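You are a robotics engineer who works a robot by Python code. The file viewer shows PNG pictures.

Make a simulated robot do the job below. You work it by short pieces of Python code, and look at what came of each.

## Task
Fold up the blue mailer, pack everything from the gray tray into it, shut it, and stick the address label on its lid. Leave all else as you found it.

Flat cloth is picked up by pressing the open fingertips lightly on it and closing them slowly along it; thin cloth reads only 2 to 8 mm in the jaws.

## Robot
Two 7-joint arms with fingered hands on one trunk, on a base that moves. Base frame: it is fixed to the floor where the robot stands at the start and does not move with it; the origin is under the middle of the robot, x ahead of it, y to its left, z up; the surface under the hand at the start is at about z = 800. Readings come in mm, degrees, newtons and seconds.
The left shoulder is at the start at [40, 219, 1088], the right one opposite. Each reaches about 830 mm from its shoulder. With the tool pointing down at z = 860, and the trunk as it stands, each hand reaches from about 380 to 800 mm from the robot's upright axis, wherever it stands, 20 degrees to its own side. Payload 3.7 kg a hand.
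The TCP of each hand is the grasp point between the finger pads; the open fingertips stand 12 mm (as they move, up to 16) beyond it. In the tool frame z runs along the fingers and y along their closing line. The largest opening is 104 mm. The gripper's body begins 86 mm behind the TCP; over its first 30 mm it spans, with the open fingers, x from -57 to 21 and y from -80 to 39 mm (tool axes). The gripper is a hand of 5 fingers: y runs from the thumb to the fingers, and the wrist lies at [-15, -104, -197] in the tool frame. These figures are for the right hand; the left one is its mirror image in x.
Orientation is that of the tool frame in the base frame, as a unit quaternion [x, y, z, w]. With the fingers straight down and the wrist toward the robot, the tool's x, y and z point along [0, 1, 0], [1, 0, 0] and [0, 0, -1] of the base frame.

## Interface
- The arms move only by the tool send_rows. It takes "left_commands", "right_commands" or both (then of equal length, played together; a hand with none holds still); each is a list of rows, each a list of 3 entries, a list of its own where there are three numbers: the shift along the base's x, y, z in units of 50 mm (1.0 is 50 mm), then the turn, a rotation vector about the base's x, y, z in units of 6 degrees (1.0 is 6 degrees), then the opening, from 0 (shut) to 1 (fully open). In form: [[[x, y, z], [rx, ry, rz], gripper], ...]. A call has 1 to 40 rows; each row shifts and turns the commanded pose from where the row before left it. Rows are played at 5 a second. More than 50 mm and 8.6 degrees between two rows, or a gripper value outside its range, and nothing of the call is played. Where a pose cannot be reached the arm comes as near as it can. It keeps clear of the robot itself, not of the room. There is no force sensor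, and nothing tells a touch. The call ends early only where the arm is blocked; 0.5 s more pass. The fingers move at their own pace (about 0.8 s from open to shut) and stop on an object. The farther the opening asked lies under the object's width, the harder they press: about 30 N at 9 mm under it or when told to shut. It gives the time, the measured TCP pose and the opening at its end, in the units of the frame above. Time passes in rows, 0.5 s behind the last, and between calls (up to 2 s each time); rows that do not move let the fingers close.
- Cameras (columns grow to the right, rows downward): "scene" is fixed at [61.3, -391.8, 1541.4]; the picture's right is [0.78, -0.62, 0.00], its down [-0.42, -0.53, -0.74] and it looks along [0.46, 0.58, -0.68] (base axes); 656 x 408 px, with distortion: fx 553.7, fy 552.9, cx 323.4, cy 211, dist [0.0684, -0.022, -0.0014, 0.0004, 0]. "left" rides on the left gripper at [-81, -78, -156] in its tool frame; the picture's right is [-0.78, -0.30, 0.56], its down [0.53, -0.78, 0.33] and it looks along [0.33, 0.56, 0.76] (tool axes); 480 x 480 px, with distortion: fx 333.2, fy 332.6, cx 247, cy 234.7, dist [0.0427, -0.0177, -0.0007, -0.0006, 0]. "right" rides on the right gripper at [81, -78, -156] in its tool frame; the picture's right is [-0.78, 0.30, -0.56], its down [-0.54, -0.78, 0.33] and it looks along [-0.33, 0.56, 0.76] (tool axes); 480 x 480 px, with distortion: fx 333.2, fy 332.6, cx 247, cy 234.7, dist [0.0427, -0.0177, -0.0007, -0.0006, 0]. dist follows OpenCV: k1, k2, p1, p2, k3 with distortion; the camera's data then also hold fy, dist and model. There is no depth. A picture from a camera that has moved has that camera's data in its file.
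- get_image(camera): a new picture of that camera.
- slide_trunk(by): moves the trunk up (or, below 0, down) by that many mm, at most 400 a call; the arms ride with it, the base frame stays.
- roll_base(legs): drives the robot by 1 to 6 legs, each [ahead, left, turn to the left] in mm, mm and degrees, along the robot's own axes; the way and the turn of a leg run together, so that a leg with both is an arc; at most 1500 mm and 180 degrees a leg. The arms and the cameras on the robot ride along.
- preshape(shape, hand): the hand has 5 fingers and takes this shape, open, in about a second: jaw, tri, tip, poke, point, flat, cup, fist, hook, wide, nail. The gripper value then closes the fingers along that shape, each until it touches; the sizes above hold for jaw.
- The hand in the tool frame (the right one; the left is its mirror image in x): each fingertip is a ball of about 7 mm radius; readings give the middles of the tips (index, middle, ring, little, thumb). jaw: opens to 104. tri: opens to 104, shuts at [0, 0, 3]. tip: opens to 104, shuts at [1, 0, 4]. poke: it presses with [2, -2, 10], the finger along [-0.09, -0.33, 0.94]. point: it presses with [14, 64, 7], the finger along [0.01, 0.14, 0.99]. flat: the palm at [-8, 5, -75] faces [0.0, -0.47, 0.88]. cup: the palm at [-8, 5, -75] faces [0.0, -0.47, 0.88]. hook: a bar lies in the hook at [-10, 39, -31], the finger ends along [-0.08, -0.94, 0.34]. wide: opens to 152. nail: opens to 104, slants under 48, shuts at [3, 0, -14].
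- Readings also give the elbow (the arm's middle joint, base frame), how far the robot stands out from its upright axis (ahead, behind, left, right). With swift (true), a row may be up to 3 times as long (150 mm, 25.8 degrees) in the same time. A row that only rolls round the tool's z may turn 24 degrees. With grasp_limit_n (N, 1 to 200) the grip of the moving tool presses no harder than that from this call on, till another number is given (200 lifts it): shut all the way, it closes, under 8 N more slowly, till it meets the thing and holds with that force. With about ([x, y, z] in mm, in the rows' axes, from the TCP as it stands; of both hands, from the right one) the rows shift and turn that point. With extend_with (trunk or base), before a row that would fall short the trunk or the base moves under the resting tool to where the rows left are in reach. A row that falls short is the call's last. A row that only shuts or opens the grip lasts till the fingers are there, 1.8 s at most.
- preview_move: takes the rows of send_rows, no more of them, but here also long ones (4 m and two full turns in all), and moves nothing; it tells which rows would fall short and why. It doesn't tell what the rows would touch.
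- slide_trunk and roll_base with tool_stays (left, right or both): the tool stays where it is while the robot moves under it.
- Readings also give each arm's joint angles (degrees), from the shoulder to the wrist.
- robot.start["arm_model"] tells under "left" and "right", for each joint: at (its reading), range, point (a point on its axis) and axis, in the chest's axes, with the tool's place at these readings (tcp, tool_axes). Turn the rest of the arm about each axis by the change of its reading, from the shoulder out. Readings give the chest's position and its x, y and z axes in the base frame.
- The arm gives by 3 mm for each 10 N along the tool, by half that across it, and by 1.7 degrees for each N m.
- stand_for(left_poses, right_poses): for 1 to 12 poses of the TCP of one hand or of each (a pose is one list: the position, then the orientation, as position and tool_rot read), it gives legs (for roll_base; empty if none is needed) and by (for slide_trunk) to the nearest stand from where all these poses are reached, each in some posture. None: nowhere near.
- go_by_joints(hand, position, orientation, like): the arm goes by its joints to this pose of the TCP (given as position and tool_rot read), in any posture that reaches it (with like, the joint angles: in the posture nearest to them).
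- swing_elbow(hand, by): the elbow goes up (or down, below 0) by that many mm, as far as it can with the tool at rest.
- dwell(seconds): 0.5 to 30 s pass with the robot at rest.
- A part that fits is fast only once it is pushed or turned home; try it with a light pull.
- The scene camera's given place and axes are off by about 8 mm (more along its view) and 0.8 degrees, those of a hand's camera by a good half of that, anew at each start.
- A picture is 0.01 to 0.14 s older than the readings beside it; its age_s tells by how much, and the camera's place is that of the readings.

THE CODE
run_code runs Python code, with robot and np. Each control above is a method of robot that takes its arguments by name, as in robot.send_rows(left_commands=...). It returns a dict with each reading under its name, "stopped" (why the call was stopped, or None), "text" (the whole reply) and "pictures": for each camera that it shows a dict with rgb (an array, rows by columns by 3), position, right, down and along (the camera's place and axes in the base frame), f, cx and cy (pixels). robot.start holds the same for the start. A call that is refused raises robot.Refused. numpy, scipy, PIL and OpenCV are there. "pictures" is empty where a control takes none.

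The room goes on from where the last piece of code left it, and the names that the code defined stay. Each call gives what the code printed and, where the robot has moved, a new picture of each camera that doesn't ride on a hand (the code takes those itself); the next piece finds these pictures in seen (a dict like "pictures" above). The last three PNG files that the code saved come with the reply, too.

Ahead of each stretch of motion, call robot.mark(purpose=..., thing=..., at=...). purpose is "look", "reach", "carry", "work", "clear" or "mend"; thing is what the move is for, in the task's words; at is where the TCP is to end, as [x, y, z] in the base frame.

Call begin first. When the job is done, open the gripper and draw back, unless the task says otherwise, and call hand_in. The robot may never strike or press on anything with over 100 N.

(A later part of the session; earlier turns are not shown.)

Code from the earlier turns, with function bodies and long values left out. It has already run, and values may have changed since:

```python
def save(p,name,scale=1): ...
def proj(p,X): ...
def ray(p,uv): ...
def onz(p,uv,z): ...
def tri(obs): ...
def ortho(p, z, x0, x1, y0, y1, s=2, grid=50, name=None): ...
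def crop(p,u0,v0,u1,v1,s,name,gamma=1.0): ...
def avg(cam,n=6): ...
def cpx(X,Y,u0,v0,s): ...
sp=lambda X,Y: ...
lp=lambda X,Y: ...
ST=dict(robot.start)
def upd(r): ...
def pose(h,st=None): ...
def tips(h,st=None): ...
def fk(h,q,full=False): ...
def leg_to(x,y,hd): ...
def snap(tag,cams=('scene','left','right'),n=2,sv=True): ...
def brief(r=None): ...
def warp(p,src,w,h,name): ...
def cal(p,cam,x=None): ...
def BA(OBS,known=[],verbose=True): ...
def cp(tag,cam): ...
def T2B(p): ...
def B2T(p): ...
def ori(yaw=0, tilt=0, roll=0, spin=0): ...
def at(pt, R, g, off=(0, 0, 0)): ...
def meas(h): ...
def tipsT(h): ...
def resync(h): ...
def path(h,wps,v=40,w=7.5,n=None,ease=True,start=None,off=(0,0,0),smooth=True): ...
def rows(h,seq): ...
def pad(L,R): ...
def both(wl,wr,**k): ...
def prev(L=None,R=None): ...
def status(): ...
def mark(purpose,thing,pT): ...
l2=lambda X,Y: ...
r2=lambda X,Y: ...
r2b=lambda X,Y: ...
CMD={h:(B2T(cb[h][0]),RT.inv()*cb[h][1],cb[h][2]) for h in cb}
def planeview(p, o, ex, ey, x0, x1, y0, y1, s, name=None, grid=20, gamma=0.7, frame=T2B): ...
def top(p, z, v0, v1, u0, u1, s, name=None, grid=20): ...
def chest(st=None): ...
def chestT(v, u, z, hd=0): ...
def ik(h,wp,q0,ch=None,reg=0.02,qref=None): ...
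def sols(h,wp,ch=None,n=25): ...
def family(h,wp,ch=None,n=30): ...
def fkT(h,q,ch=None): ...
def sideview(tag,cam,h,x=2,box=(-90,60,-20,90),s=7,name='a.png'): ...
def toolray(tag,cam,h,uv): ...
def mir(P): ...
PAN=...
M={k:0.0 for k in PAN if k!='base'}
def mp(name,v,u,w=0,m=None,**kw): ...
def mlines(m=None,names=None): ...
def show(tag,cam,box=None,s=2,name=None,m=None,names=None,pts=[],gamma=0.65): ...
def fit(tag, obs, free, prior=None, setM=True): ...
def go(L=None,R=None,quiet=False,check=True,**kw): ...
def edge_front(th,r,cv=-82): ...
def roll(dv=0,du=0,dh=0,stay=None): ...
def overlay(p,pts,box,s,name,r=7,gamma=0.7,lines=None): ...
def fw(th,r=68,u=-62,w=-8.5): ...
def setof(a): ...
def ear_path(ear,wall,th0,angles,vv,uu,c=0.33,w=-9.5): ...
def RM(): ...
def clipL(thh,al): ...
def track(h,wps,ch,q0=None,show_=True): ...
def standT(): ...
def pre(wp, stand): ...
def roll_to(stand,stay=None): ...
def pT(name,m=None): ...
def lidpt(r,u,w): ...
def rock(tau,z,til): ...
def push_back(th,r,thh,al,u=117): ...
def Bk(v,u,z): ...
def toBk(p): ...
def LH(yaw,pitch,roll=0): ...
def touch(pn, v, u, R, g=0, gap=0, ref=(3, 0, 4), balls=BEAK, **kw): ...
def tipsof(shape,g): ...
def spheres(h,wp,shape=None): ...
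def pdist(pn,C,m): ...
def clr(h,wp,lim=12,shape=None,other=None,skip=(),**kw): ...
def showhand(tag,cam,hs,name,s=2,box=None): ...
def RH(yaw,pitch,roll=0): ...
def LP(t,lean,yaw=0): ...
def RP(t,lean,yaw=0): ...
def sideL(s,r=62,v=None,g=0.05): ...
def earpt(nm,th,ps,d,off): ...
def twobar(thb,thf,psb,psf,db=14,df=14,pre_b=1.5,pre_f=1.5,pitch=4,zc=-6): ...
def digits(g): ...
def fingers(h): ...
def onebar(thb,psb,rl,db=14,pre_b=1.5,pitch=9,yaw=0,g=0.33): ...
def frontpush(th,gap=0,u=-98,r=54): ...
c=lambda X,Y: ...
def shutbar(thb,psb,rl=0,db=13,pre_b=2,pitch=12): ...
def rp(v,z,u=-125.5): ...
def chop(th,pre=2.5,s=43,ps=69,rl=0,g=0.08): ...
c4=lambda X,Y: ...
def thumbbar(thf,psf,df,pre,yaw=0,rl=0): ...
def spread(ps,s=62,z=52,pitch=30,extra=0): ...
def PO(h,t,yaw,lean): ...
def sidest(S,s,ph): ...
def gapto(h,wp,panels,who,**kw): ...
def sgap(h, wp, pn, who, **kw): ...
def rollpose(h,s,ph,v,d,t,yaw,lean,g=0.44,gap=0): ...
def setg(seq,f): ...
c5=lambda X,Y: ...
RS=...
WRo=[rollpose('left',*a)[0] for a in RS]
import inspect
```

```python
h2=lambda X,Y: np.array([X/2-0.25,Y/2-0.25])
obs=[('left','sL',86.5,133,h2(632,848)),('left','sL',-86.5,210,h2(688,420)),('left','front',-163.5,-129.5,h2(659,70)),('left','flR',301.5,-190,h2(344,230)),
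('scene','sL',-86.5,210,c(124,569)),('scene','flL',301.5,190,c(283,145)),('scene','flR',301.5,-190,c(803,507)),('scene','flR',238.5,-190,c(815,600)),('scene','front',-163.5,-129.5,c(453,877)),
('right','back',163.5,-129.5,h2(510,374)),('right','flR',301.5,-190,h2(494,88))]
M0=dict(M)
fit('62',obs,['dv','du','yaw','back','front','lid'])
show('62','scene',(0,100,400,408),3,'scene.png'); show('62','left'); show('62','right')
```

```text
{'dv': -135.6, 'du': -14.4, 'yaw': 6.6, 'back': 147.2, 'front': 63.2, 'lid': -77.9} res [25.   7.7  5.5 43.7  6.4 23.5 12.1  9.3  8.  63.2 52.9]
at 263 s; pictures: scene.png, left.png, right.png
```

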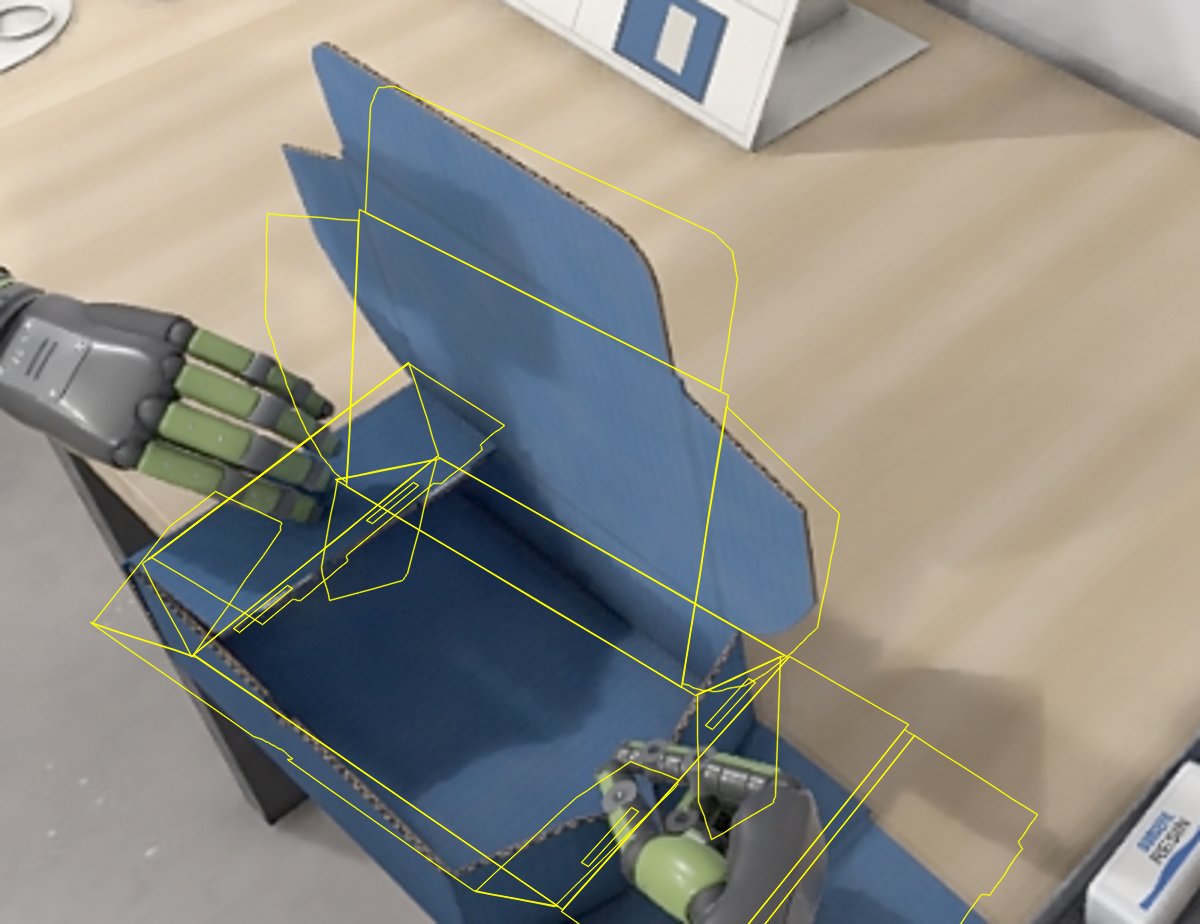

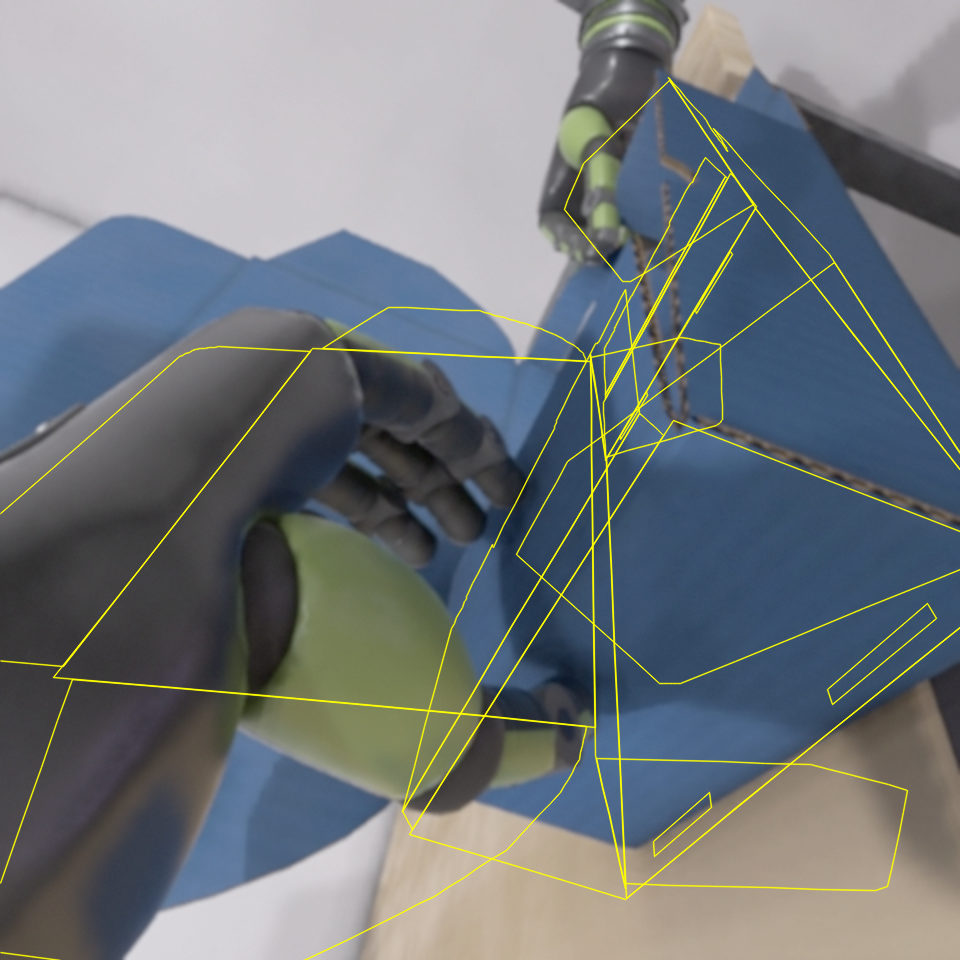

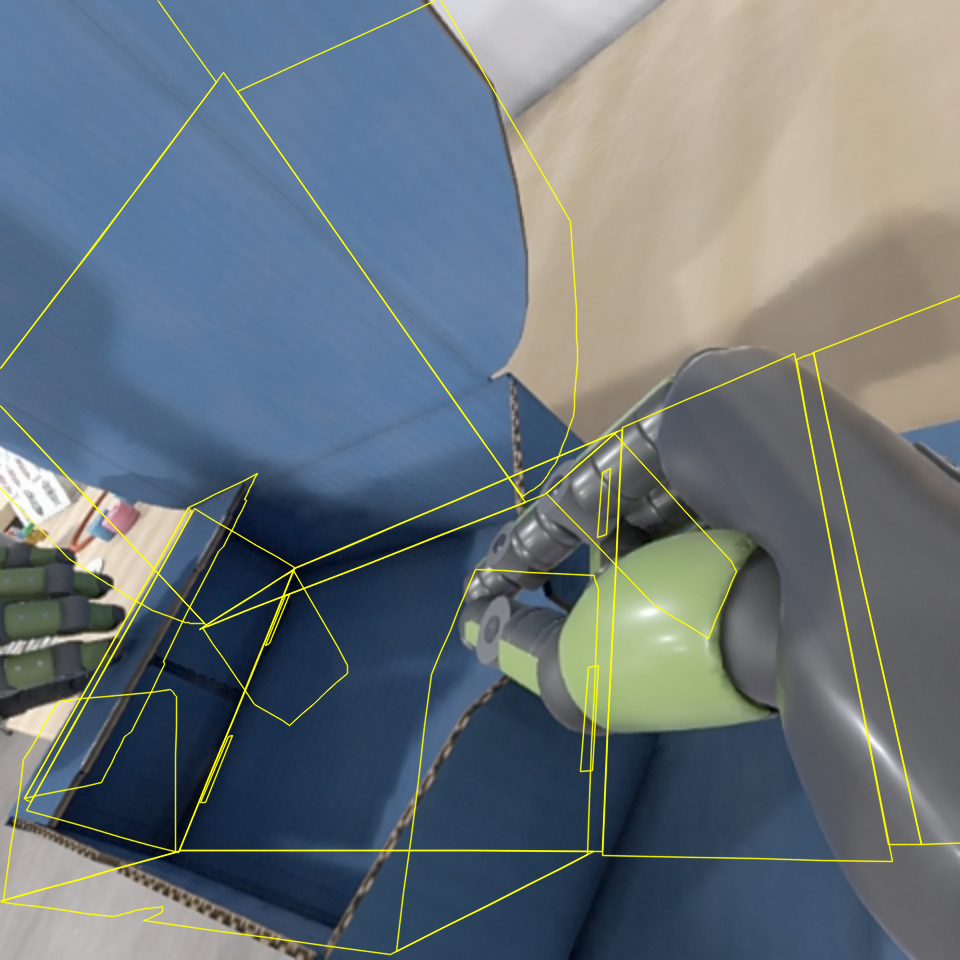

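```python
M.update(M0)
obs[-1]=('right','flR',238.5,-190,h2(494,88))
for o in obs: print(o[:4],np.round(proj(cp('62',o[0]),T2B(mp(o[1],o[2],o[3],0.5)))[0]-o[4],1))
fit('62',obs,['dv','du','yaw','back','front','lid'])
show('62','scene',(0,100,400,408),3,'scene.png'); show('62','left'); show('62','right')
```

```text
('left', 'sL', 86.5, 133) [ 2.1 -2.3]
('left', 'sL', -86.5, 210) [ 10.1 -15.6]
('left', 'front', -163.5, -129.5) [-2.  -2.1]
('left', 'flR', 301.5, -190) [-1.7 -2. ]
('scene', 'sL', -86.5, 210) [-2.7  1. ]
('scene', 'flL', 301.5, 190) [-5.5  1.1]
('scene', 'flR', 301.5, -190) [-0.8  0.8]
('scene', 'flR', 238.5, -190) [-0.9  0.6]
('scene', 'front', -163.5, -129.5) [-0.2 -0.4]
('right', 'back', 163.5, -129.5) [1.2 3.3]
('right', 'flR', 238.5, -190) [0.8 2.2]
{'dv': -156.5, 'du': -18.7, 'yaw': -0.4, 'back': 92.2, 'front': 89.3, 'lid': -1.2} res [1.6 1.6 2.5 2.1 2.  2.  0.5 0.4 1.8 2.1 1.6]
at 263 s; pictures: scene.png, left.png, right.png
```

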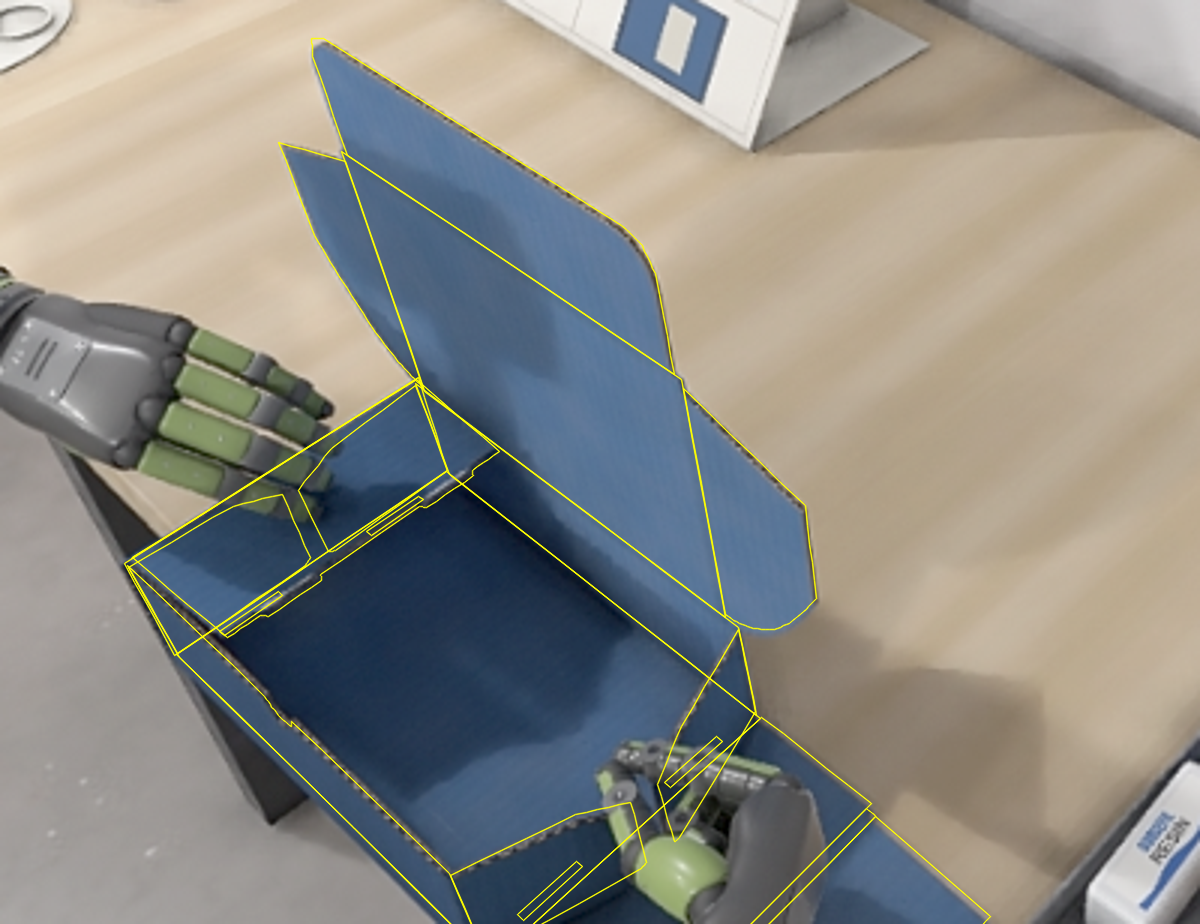

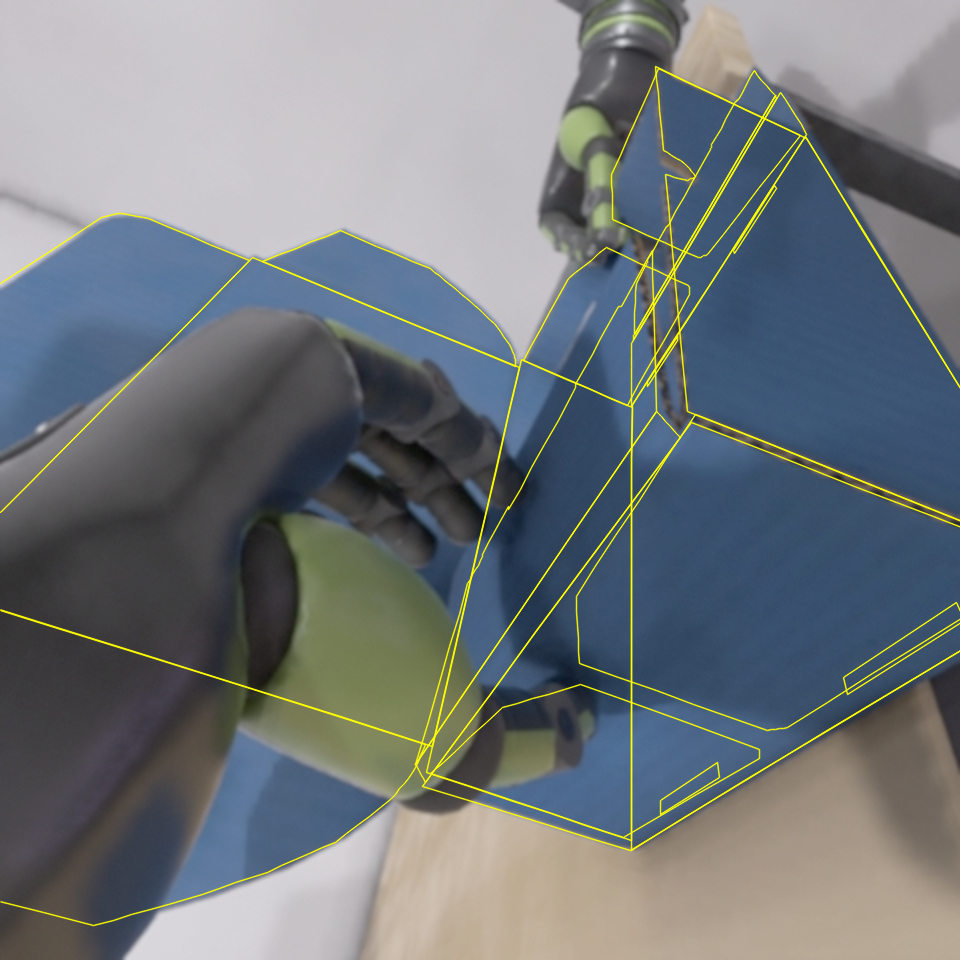

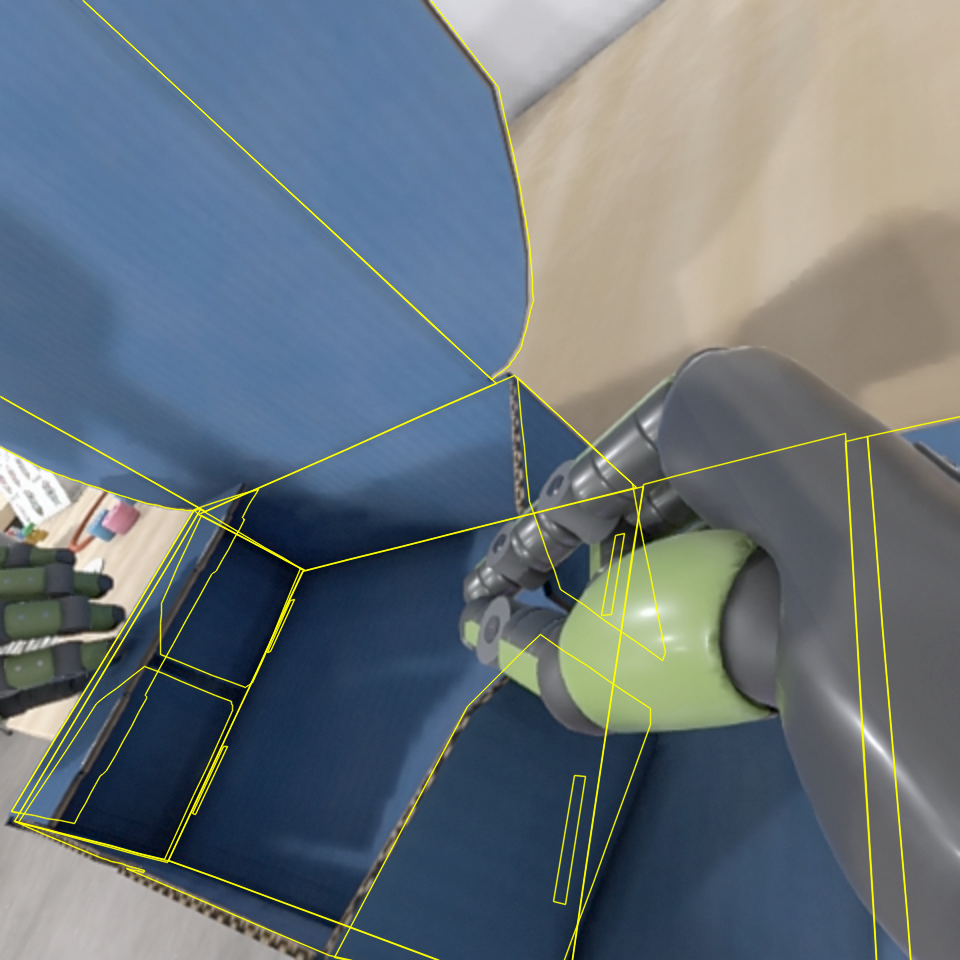

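```python
WRo=[rollpose('left',*a)[0] for a in RS]
for a,w in zip(RS[6:],WRo[6:]): print(np.round(w[0],1), clr('left',w,lim=8,**sidest('L',a[0],a[1])))
mark('work','left side wall of the blue mailer',WRo[-1][0])
ok=go(path('left',WRo[7:9],v=12))
snap('63')
```

```text
[-156.7   96.9   81.1] eFL:th6 7, eBL:th6 6, sL:th6 1, iL:idx6 -0
[-159.9   94.1   68.9] eFL:th6 4, eBL:th6 6, sL:th6 1, iL:idx6 0
[-162.1   92.3   50. ] eFL:th6 3, sL:th6 0, tL:th2 4, iL:idx6 -0
[-162.6   94.    35.7] eFL:th2 2, sL:th2 -1, tL:th2 -0, iL:idx6 0
t 264.4 stopped None base [-353.3, 118.7, 11.7] chest z 1090.8
left T [-161.9   93.    53.1] dev [0.1 0.7 3.1] rot [0.1 0.1 0.3] w 45.9 q [112, 38, -137, 109, -14, -7, 80]
    idx [-161.4   62.1   53.8] mid [-146.8   65.2   61.4] thumb [-164.1  122.2   43.8] tool [-5.6, 30.2, 3.3] [-0.4, -30.6, 3.3]
right T [-155.3 -161.5   65.9] dev [ 0.2 -2.5  3.4] rot [ 0.1 -0.  -0. ] w 0.0 q [17, 29, -2, 91, 94, -57, 24]
    idx [-152.  -157.3   67.6] mid [-158.6 -220.7   69.7] thumb [-160.  -159.    66.8] tool [2.7, 3.1, 3.8] [1.1, -4.8, 2.2]
at 264 s; pictures: scene, scene.png, left.png, right.png
```

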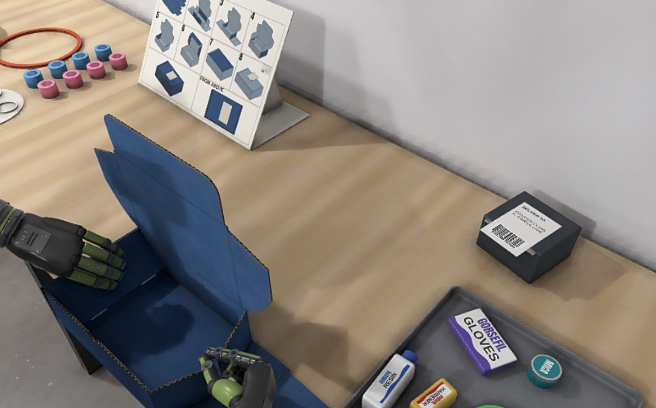

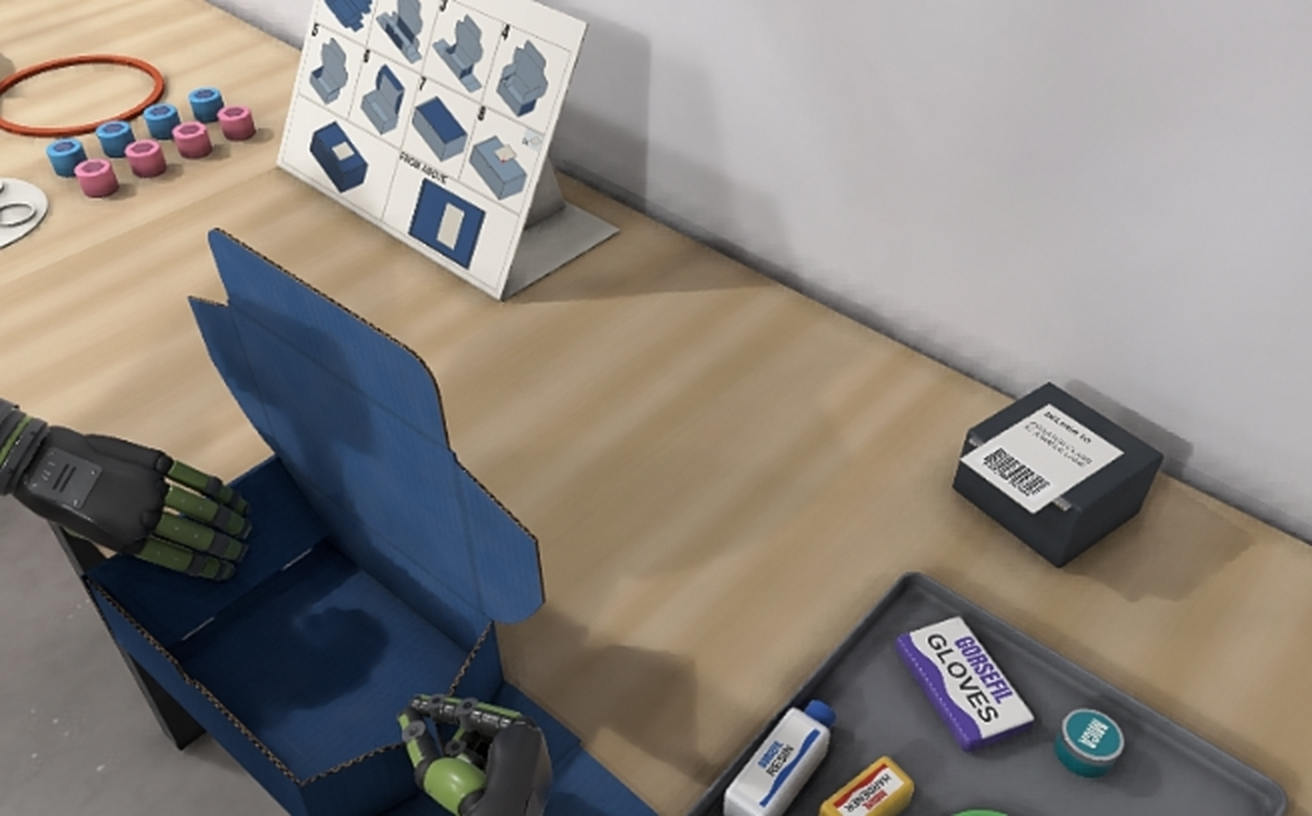

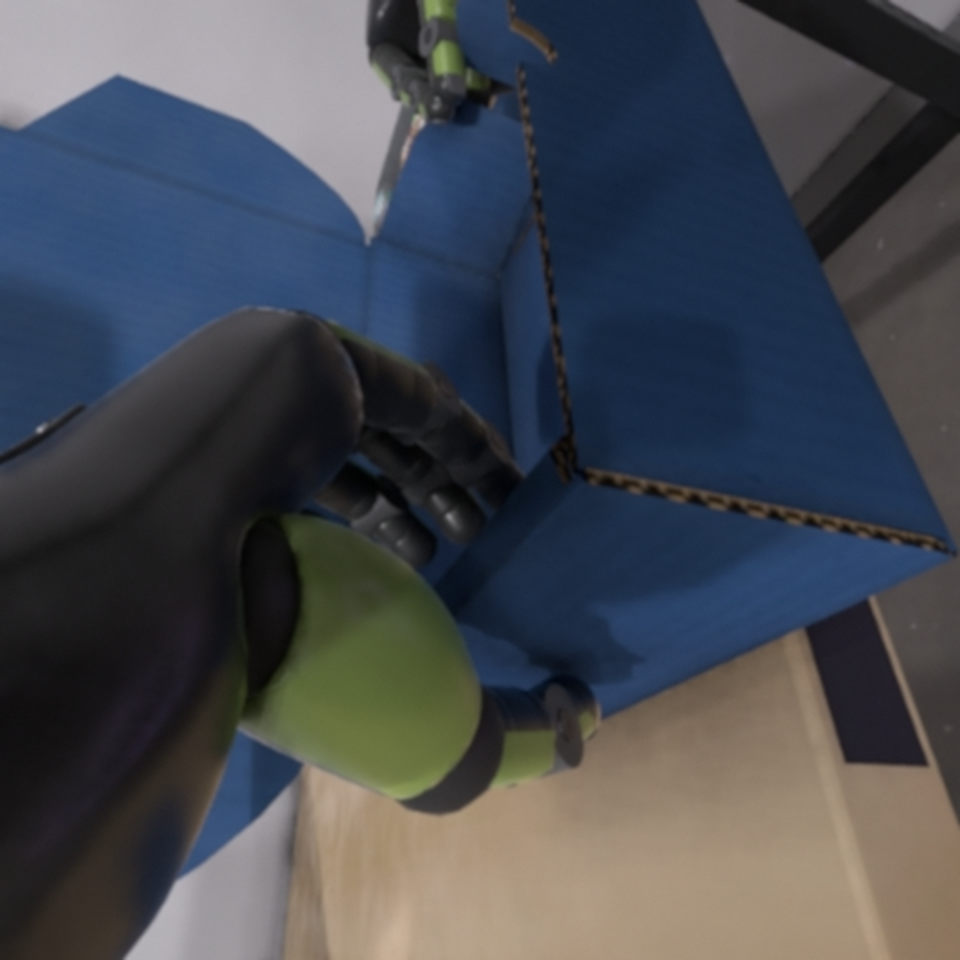

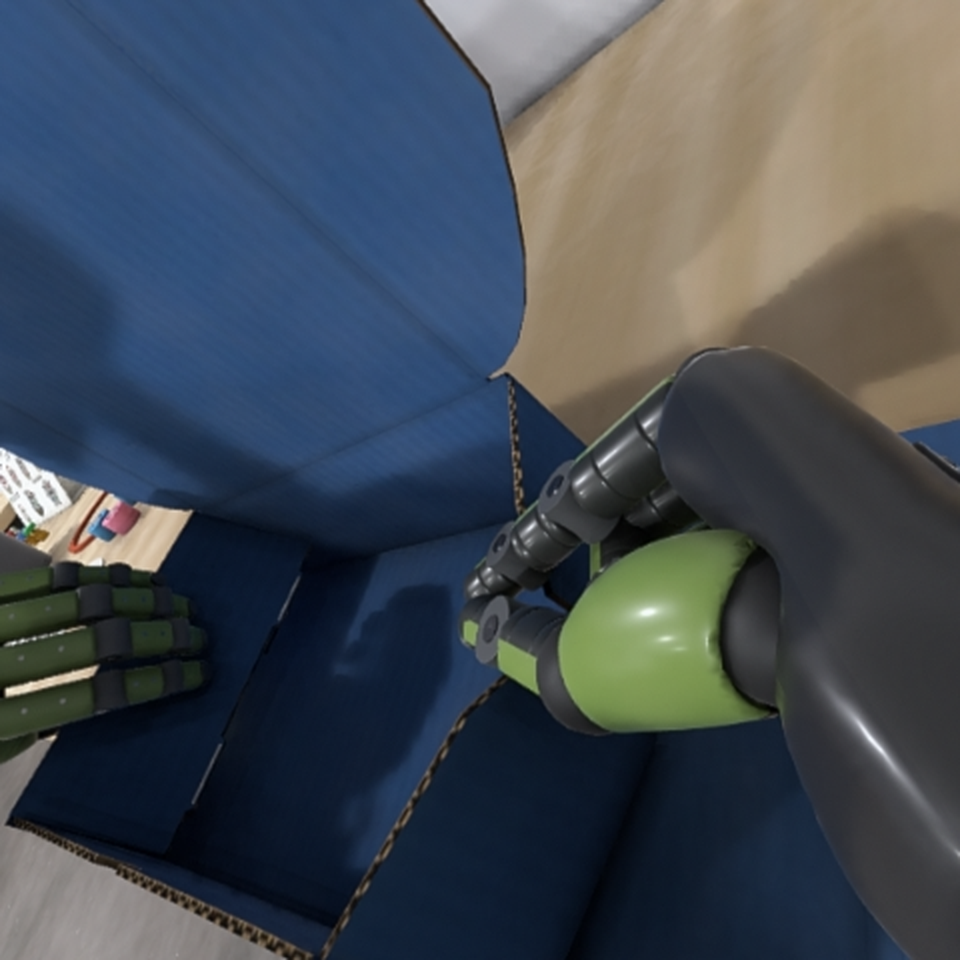

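```python
Rf=PO('left',11,12,28)
tp=tipsof('jaw',0.02)
# final: mid point between index and thumb tips on the middle of the double wall
wf=at(Bk(-6,129.3,26),Rf,0.0,(-3,0,3))
print(np.round(wf[0],1), clr('left',(wf[0],wf[1],0.07),lim=8,**sidest('L',90,180)))
s1=path('left',[WRo[9]],v=9,ease=False)
s2=path('left',[wf],start=WRo[9],n=6,ease=False)
for w in s2: print(np.round(w[0],1),round(w[2],2), round(gapto('left',w,['sL'],('th',),**sidest('L',90,180)),1))
mark('work','left side wall of the blue mailer',wf[0])
ok=go(s1+s2+[wf],grasp_limit_n=14)
snap('64')
```

```text
[-160.5  111.4   30. ] eFL:idx6 3, eBL:lit6 -4, sL:lit6 -1, tL:lit5 -4, iL:lit6 -7
[-162.3   96.9   34.8] 0.37 0.7
[-161.9   99.8   33.8] 0.29 0.5
[-161.5  102.7   32.9] 0.22 -0.3
[-161.2  105.6   31.9] 0.15 -1.2
[-160.8  108.5   31. ] 0.07 -2.0
[-160.5  111.4   30. ] 0.0 -2.8
t 266.6 stopped None base [-353.3, 118.7, 11.7] chest z 1090.8
left T [-160.5  111.5   31.7] dev [-0.   0.1  1.7] rot [ 0.4 -0.   0. ] w 21.1 q [111, 38, -138, 106, -14, -3, 78]
    idx [-163.    96.3   28.5] mid [-148.    96.1   36.8] thumb [-161.7  121.1   28.4] tool [-6.3, 14.1, 2.9] [-0.9, -10.1, 1.4]
right T [-155.1 -161.4   65.8] dev [ 0.4 -2.4  3.3] rot [ 0.1 -0.  -0. ] w 0.0 q [17, 29, -2, 91, 94, -57, 24]
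    idx [-151.8 -157.2   67.5] mid [-158.4 -220.7   69.6] thumb [-159.8 -158.9   66.7] tool [2.7, 3.1, 3.8] [1.1, -4.8, 2.2]
at 267 s; pictures: scene, scene.png, left.png, right.png
```

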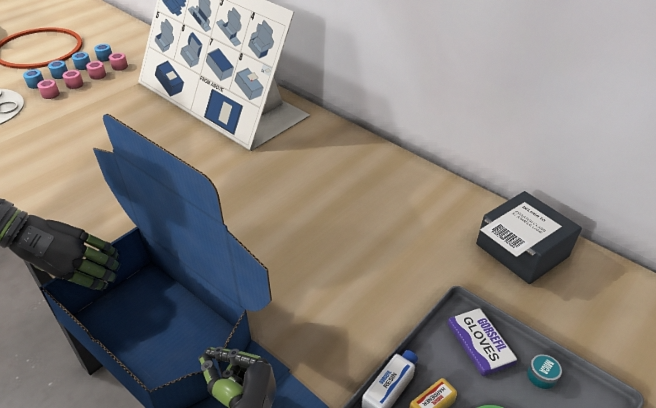

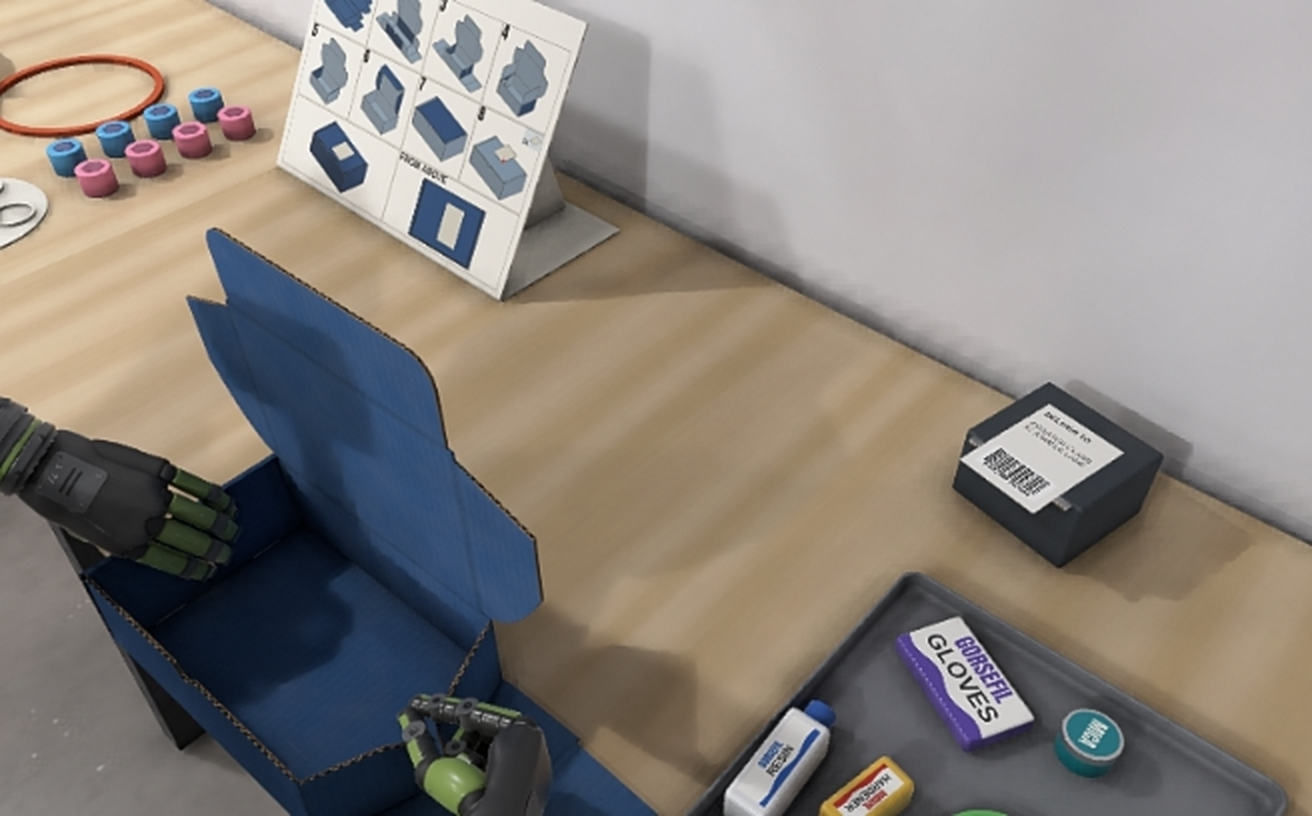

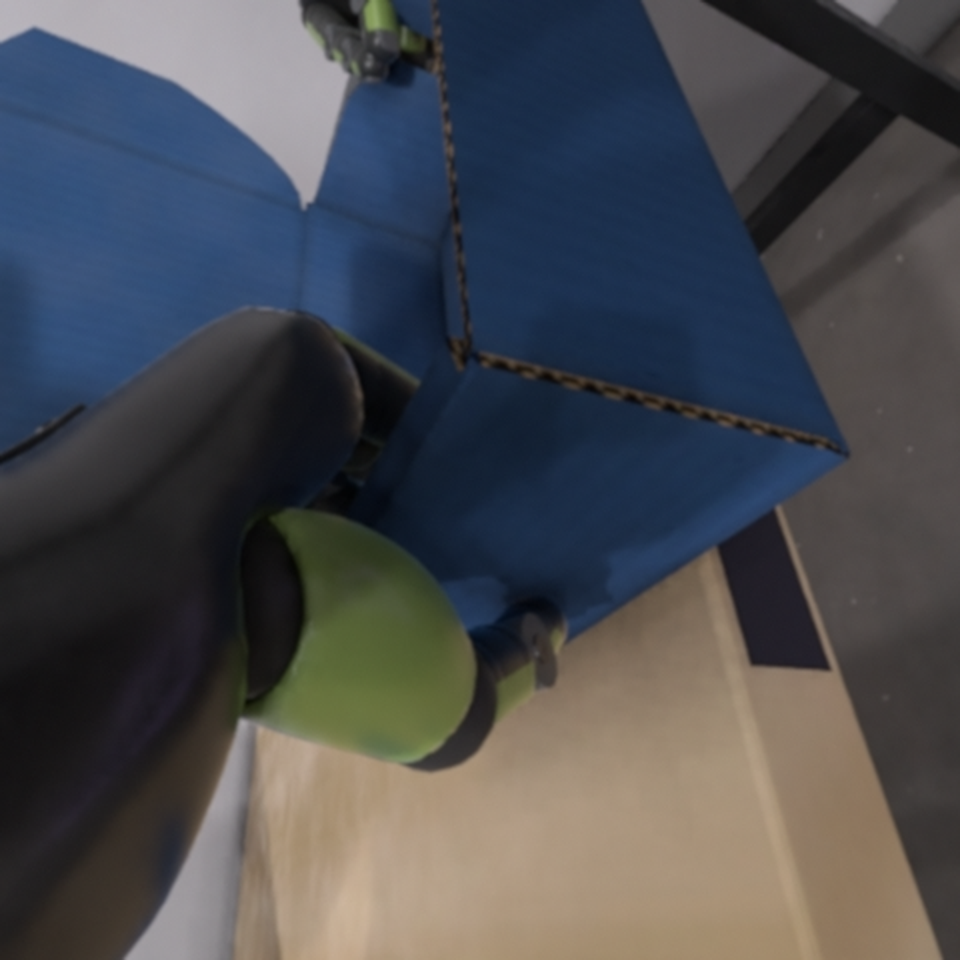

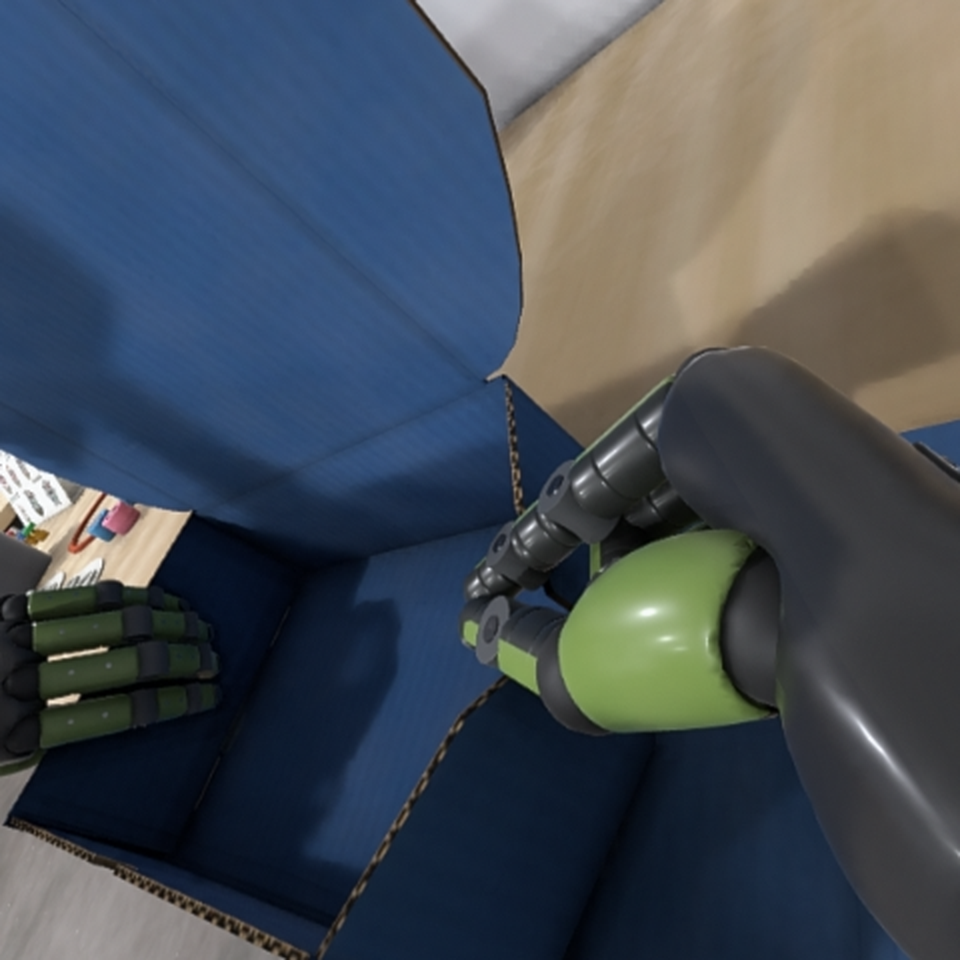

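```python
M.update(tL=90,iL=90,du=-17.5)
p=cp('64','right')
overlay(p,[],(40,250,200,450),5,'a.png',gamma=0.45)
p=cp('64','scene')
overlay(p,[],(50,230,180,350),7,'b.png',gamma=0.45)
show('64','right',(40,250,200,450),5,'c.png',gamma=0.45)
print(ST['left_fingertips'] if 'left_fingertips' in ST else list(ST))
```

```text
[[-6.3, 14.1, 2.9], [10.5, 17.3, 3.1], [28.4, 20.0, -0.4], [42.1, 20.5, -13.5], [-0.9, -10.1, 1.4]]
at 267 s; pictures: a.png, b.png, c.png
```

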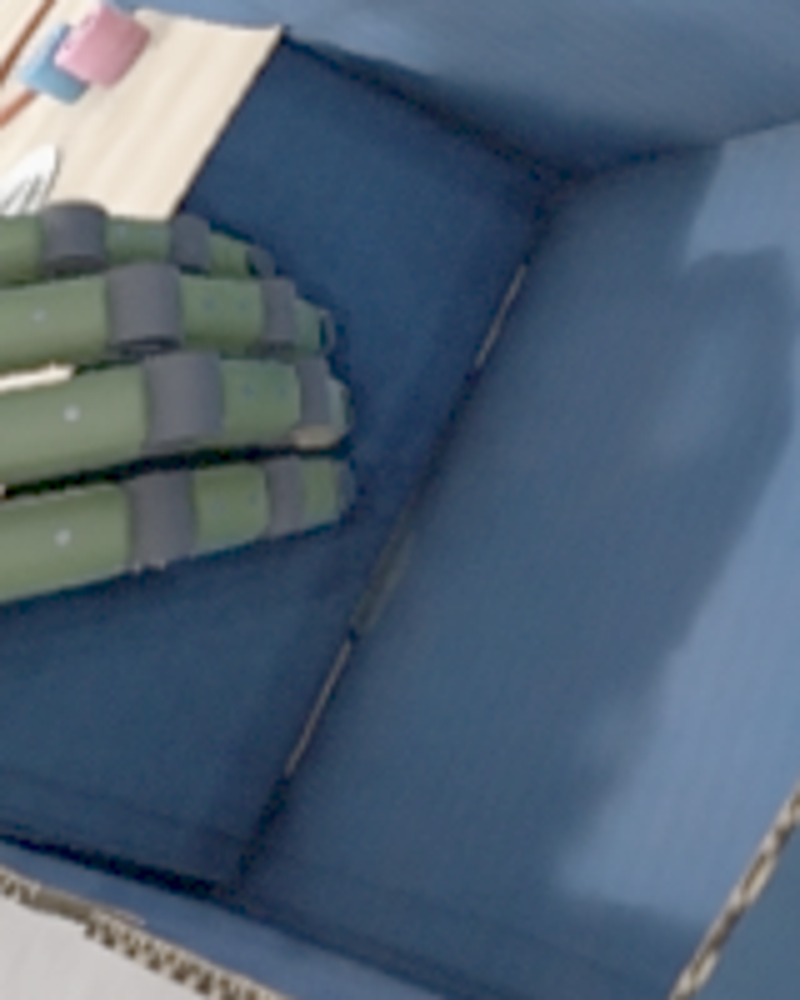

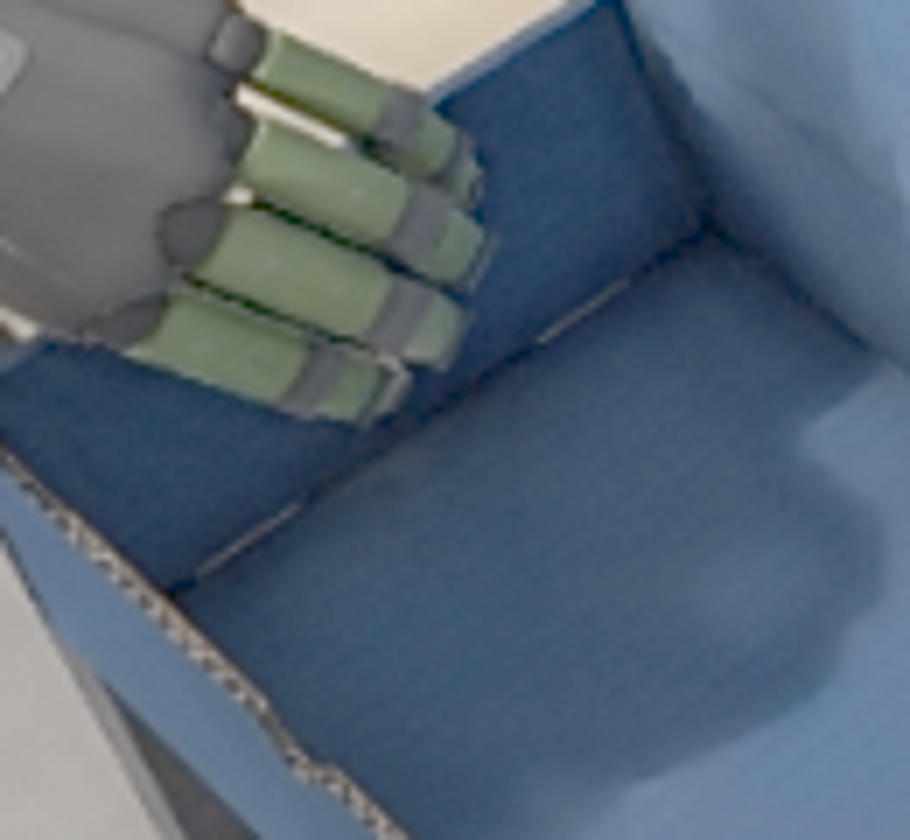

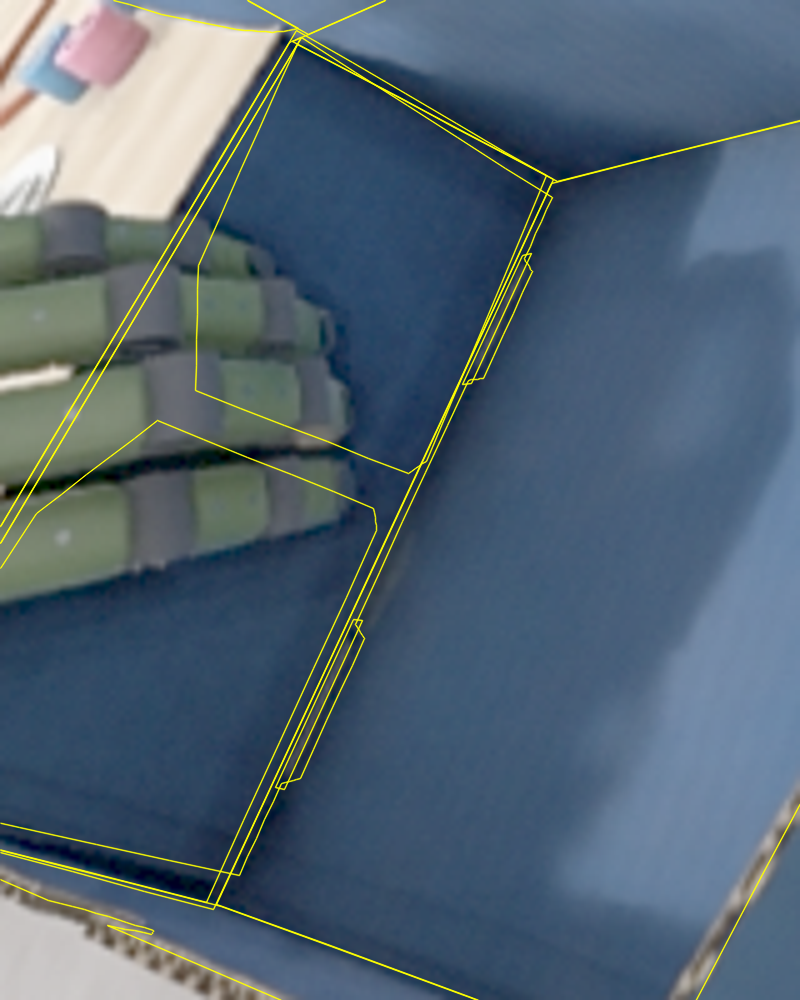

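```python
ok=go([CMD['left']]*2,grasp_limit_n=200)
print(ST['left_fingertips'])
snap('65',sv=False)
p=cp('65','right')
overlay(p,[],(40,250,200,450),5,'a.png',gamma=0.45)
p=cp('65','scene')
overlay(p,[],(50,230,180,350),7,'b.png',gamma=0.45)
show('65','left')
```

```text
t 267.6 stopped None base [-353.3, 118.8, 11.7] chest z 1090.8
left T [-161.9  113.    31.7] dev [-1.4  1.6  1.7] rot [ 0.4 -0.1 -0.1] w 15.4 q [111, 38, -139, 106, -14, -3, 78]
    idx [-165.5  102.8   28.5] mid [-149.5  102.1   36.9] thumb [-163.3  120.7   29.6] tool [-6.4, 9.1, 1.9] [-0.9, -8.0, 0.5]
right T [-155.1 -161.1   65.8] dev [ 0.3 -2.1  3.3] rot [ 0.1 -0.  -0. ] w 0.0 q [17, 29, -2, 91, 94, -57, 24]
    idx [-151.8 -156.9   67.5] mid [-158.4 -220.4   69.6] thumb [-159.8 -158.6   66.7] tool [2.7, 3.1, 3.8] [1.1, -4.8, 2.2]
[[-6.4, 9.1, 1.9], [11.3, 12.9, 2.6], [26.7, 17.2, -1.5], [42.2, 20.0, -11.8], [-0.9, -8.0, 0.5]]
at 268 s; pictures: scene, a.png, b.png, left.png
```

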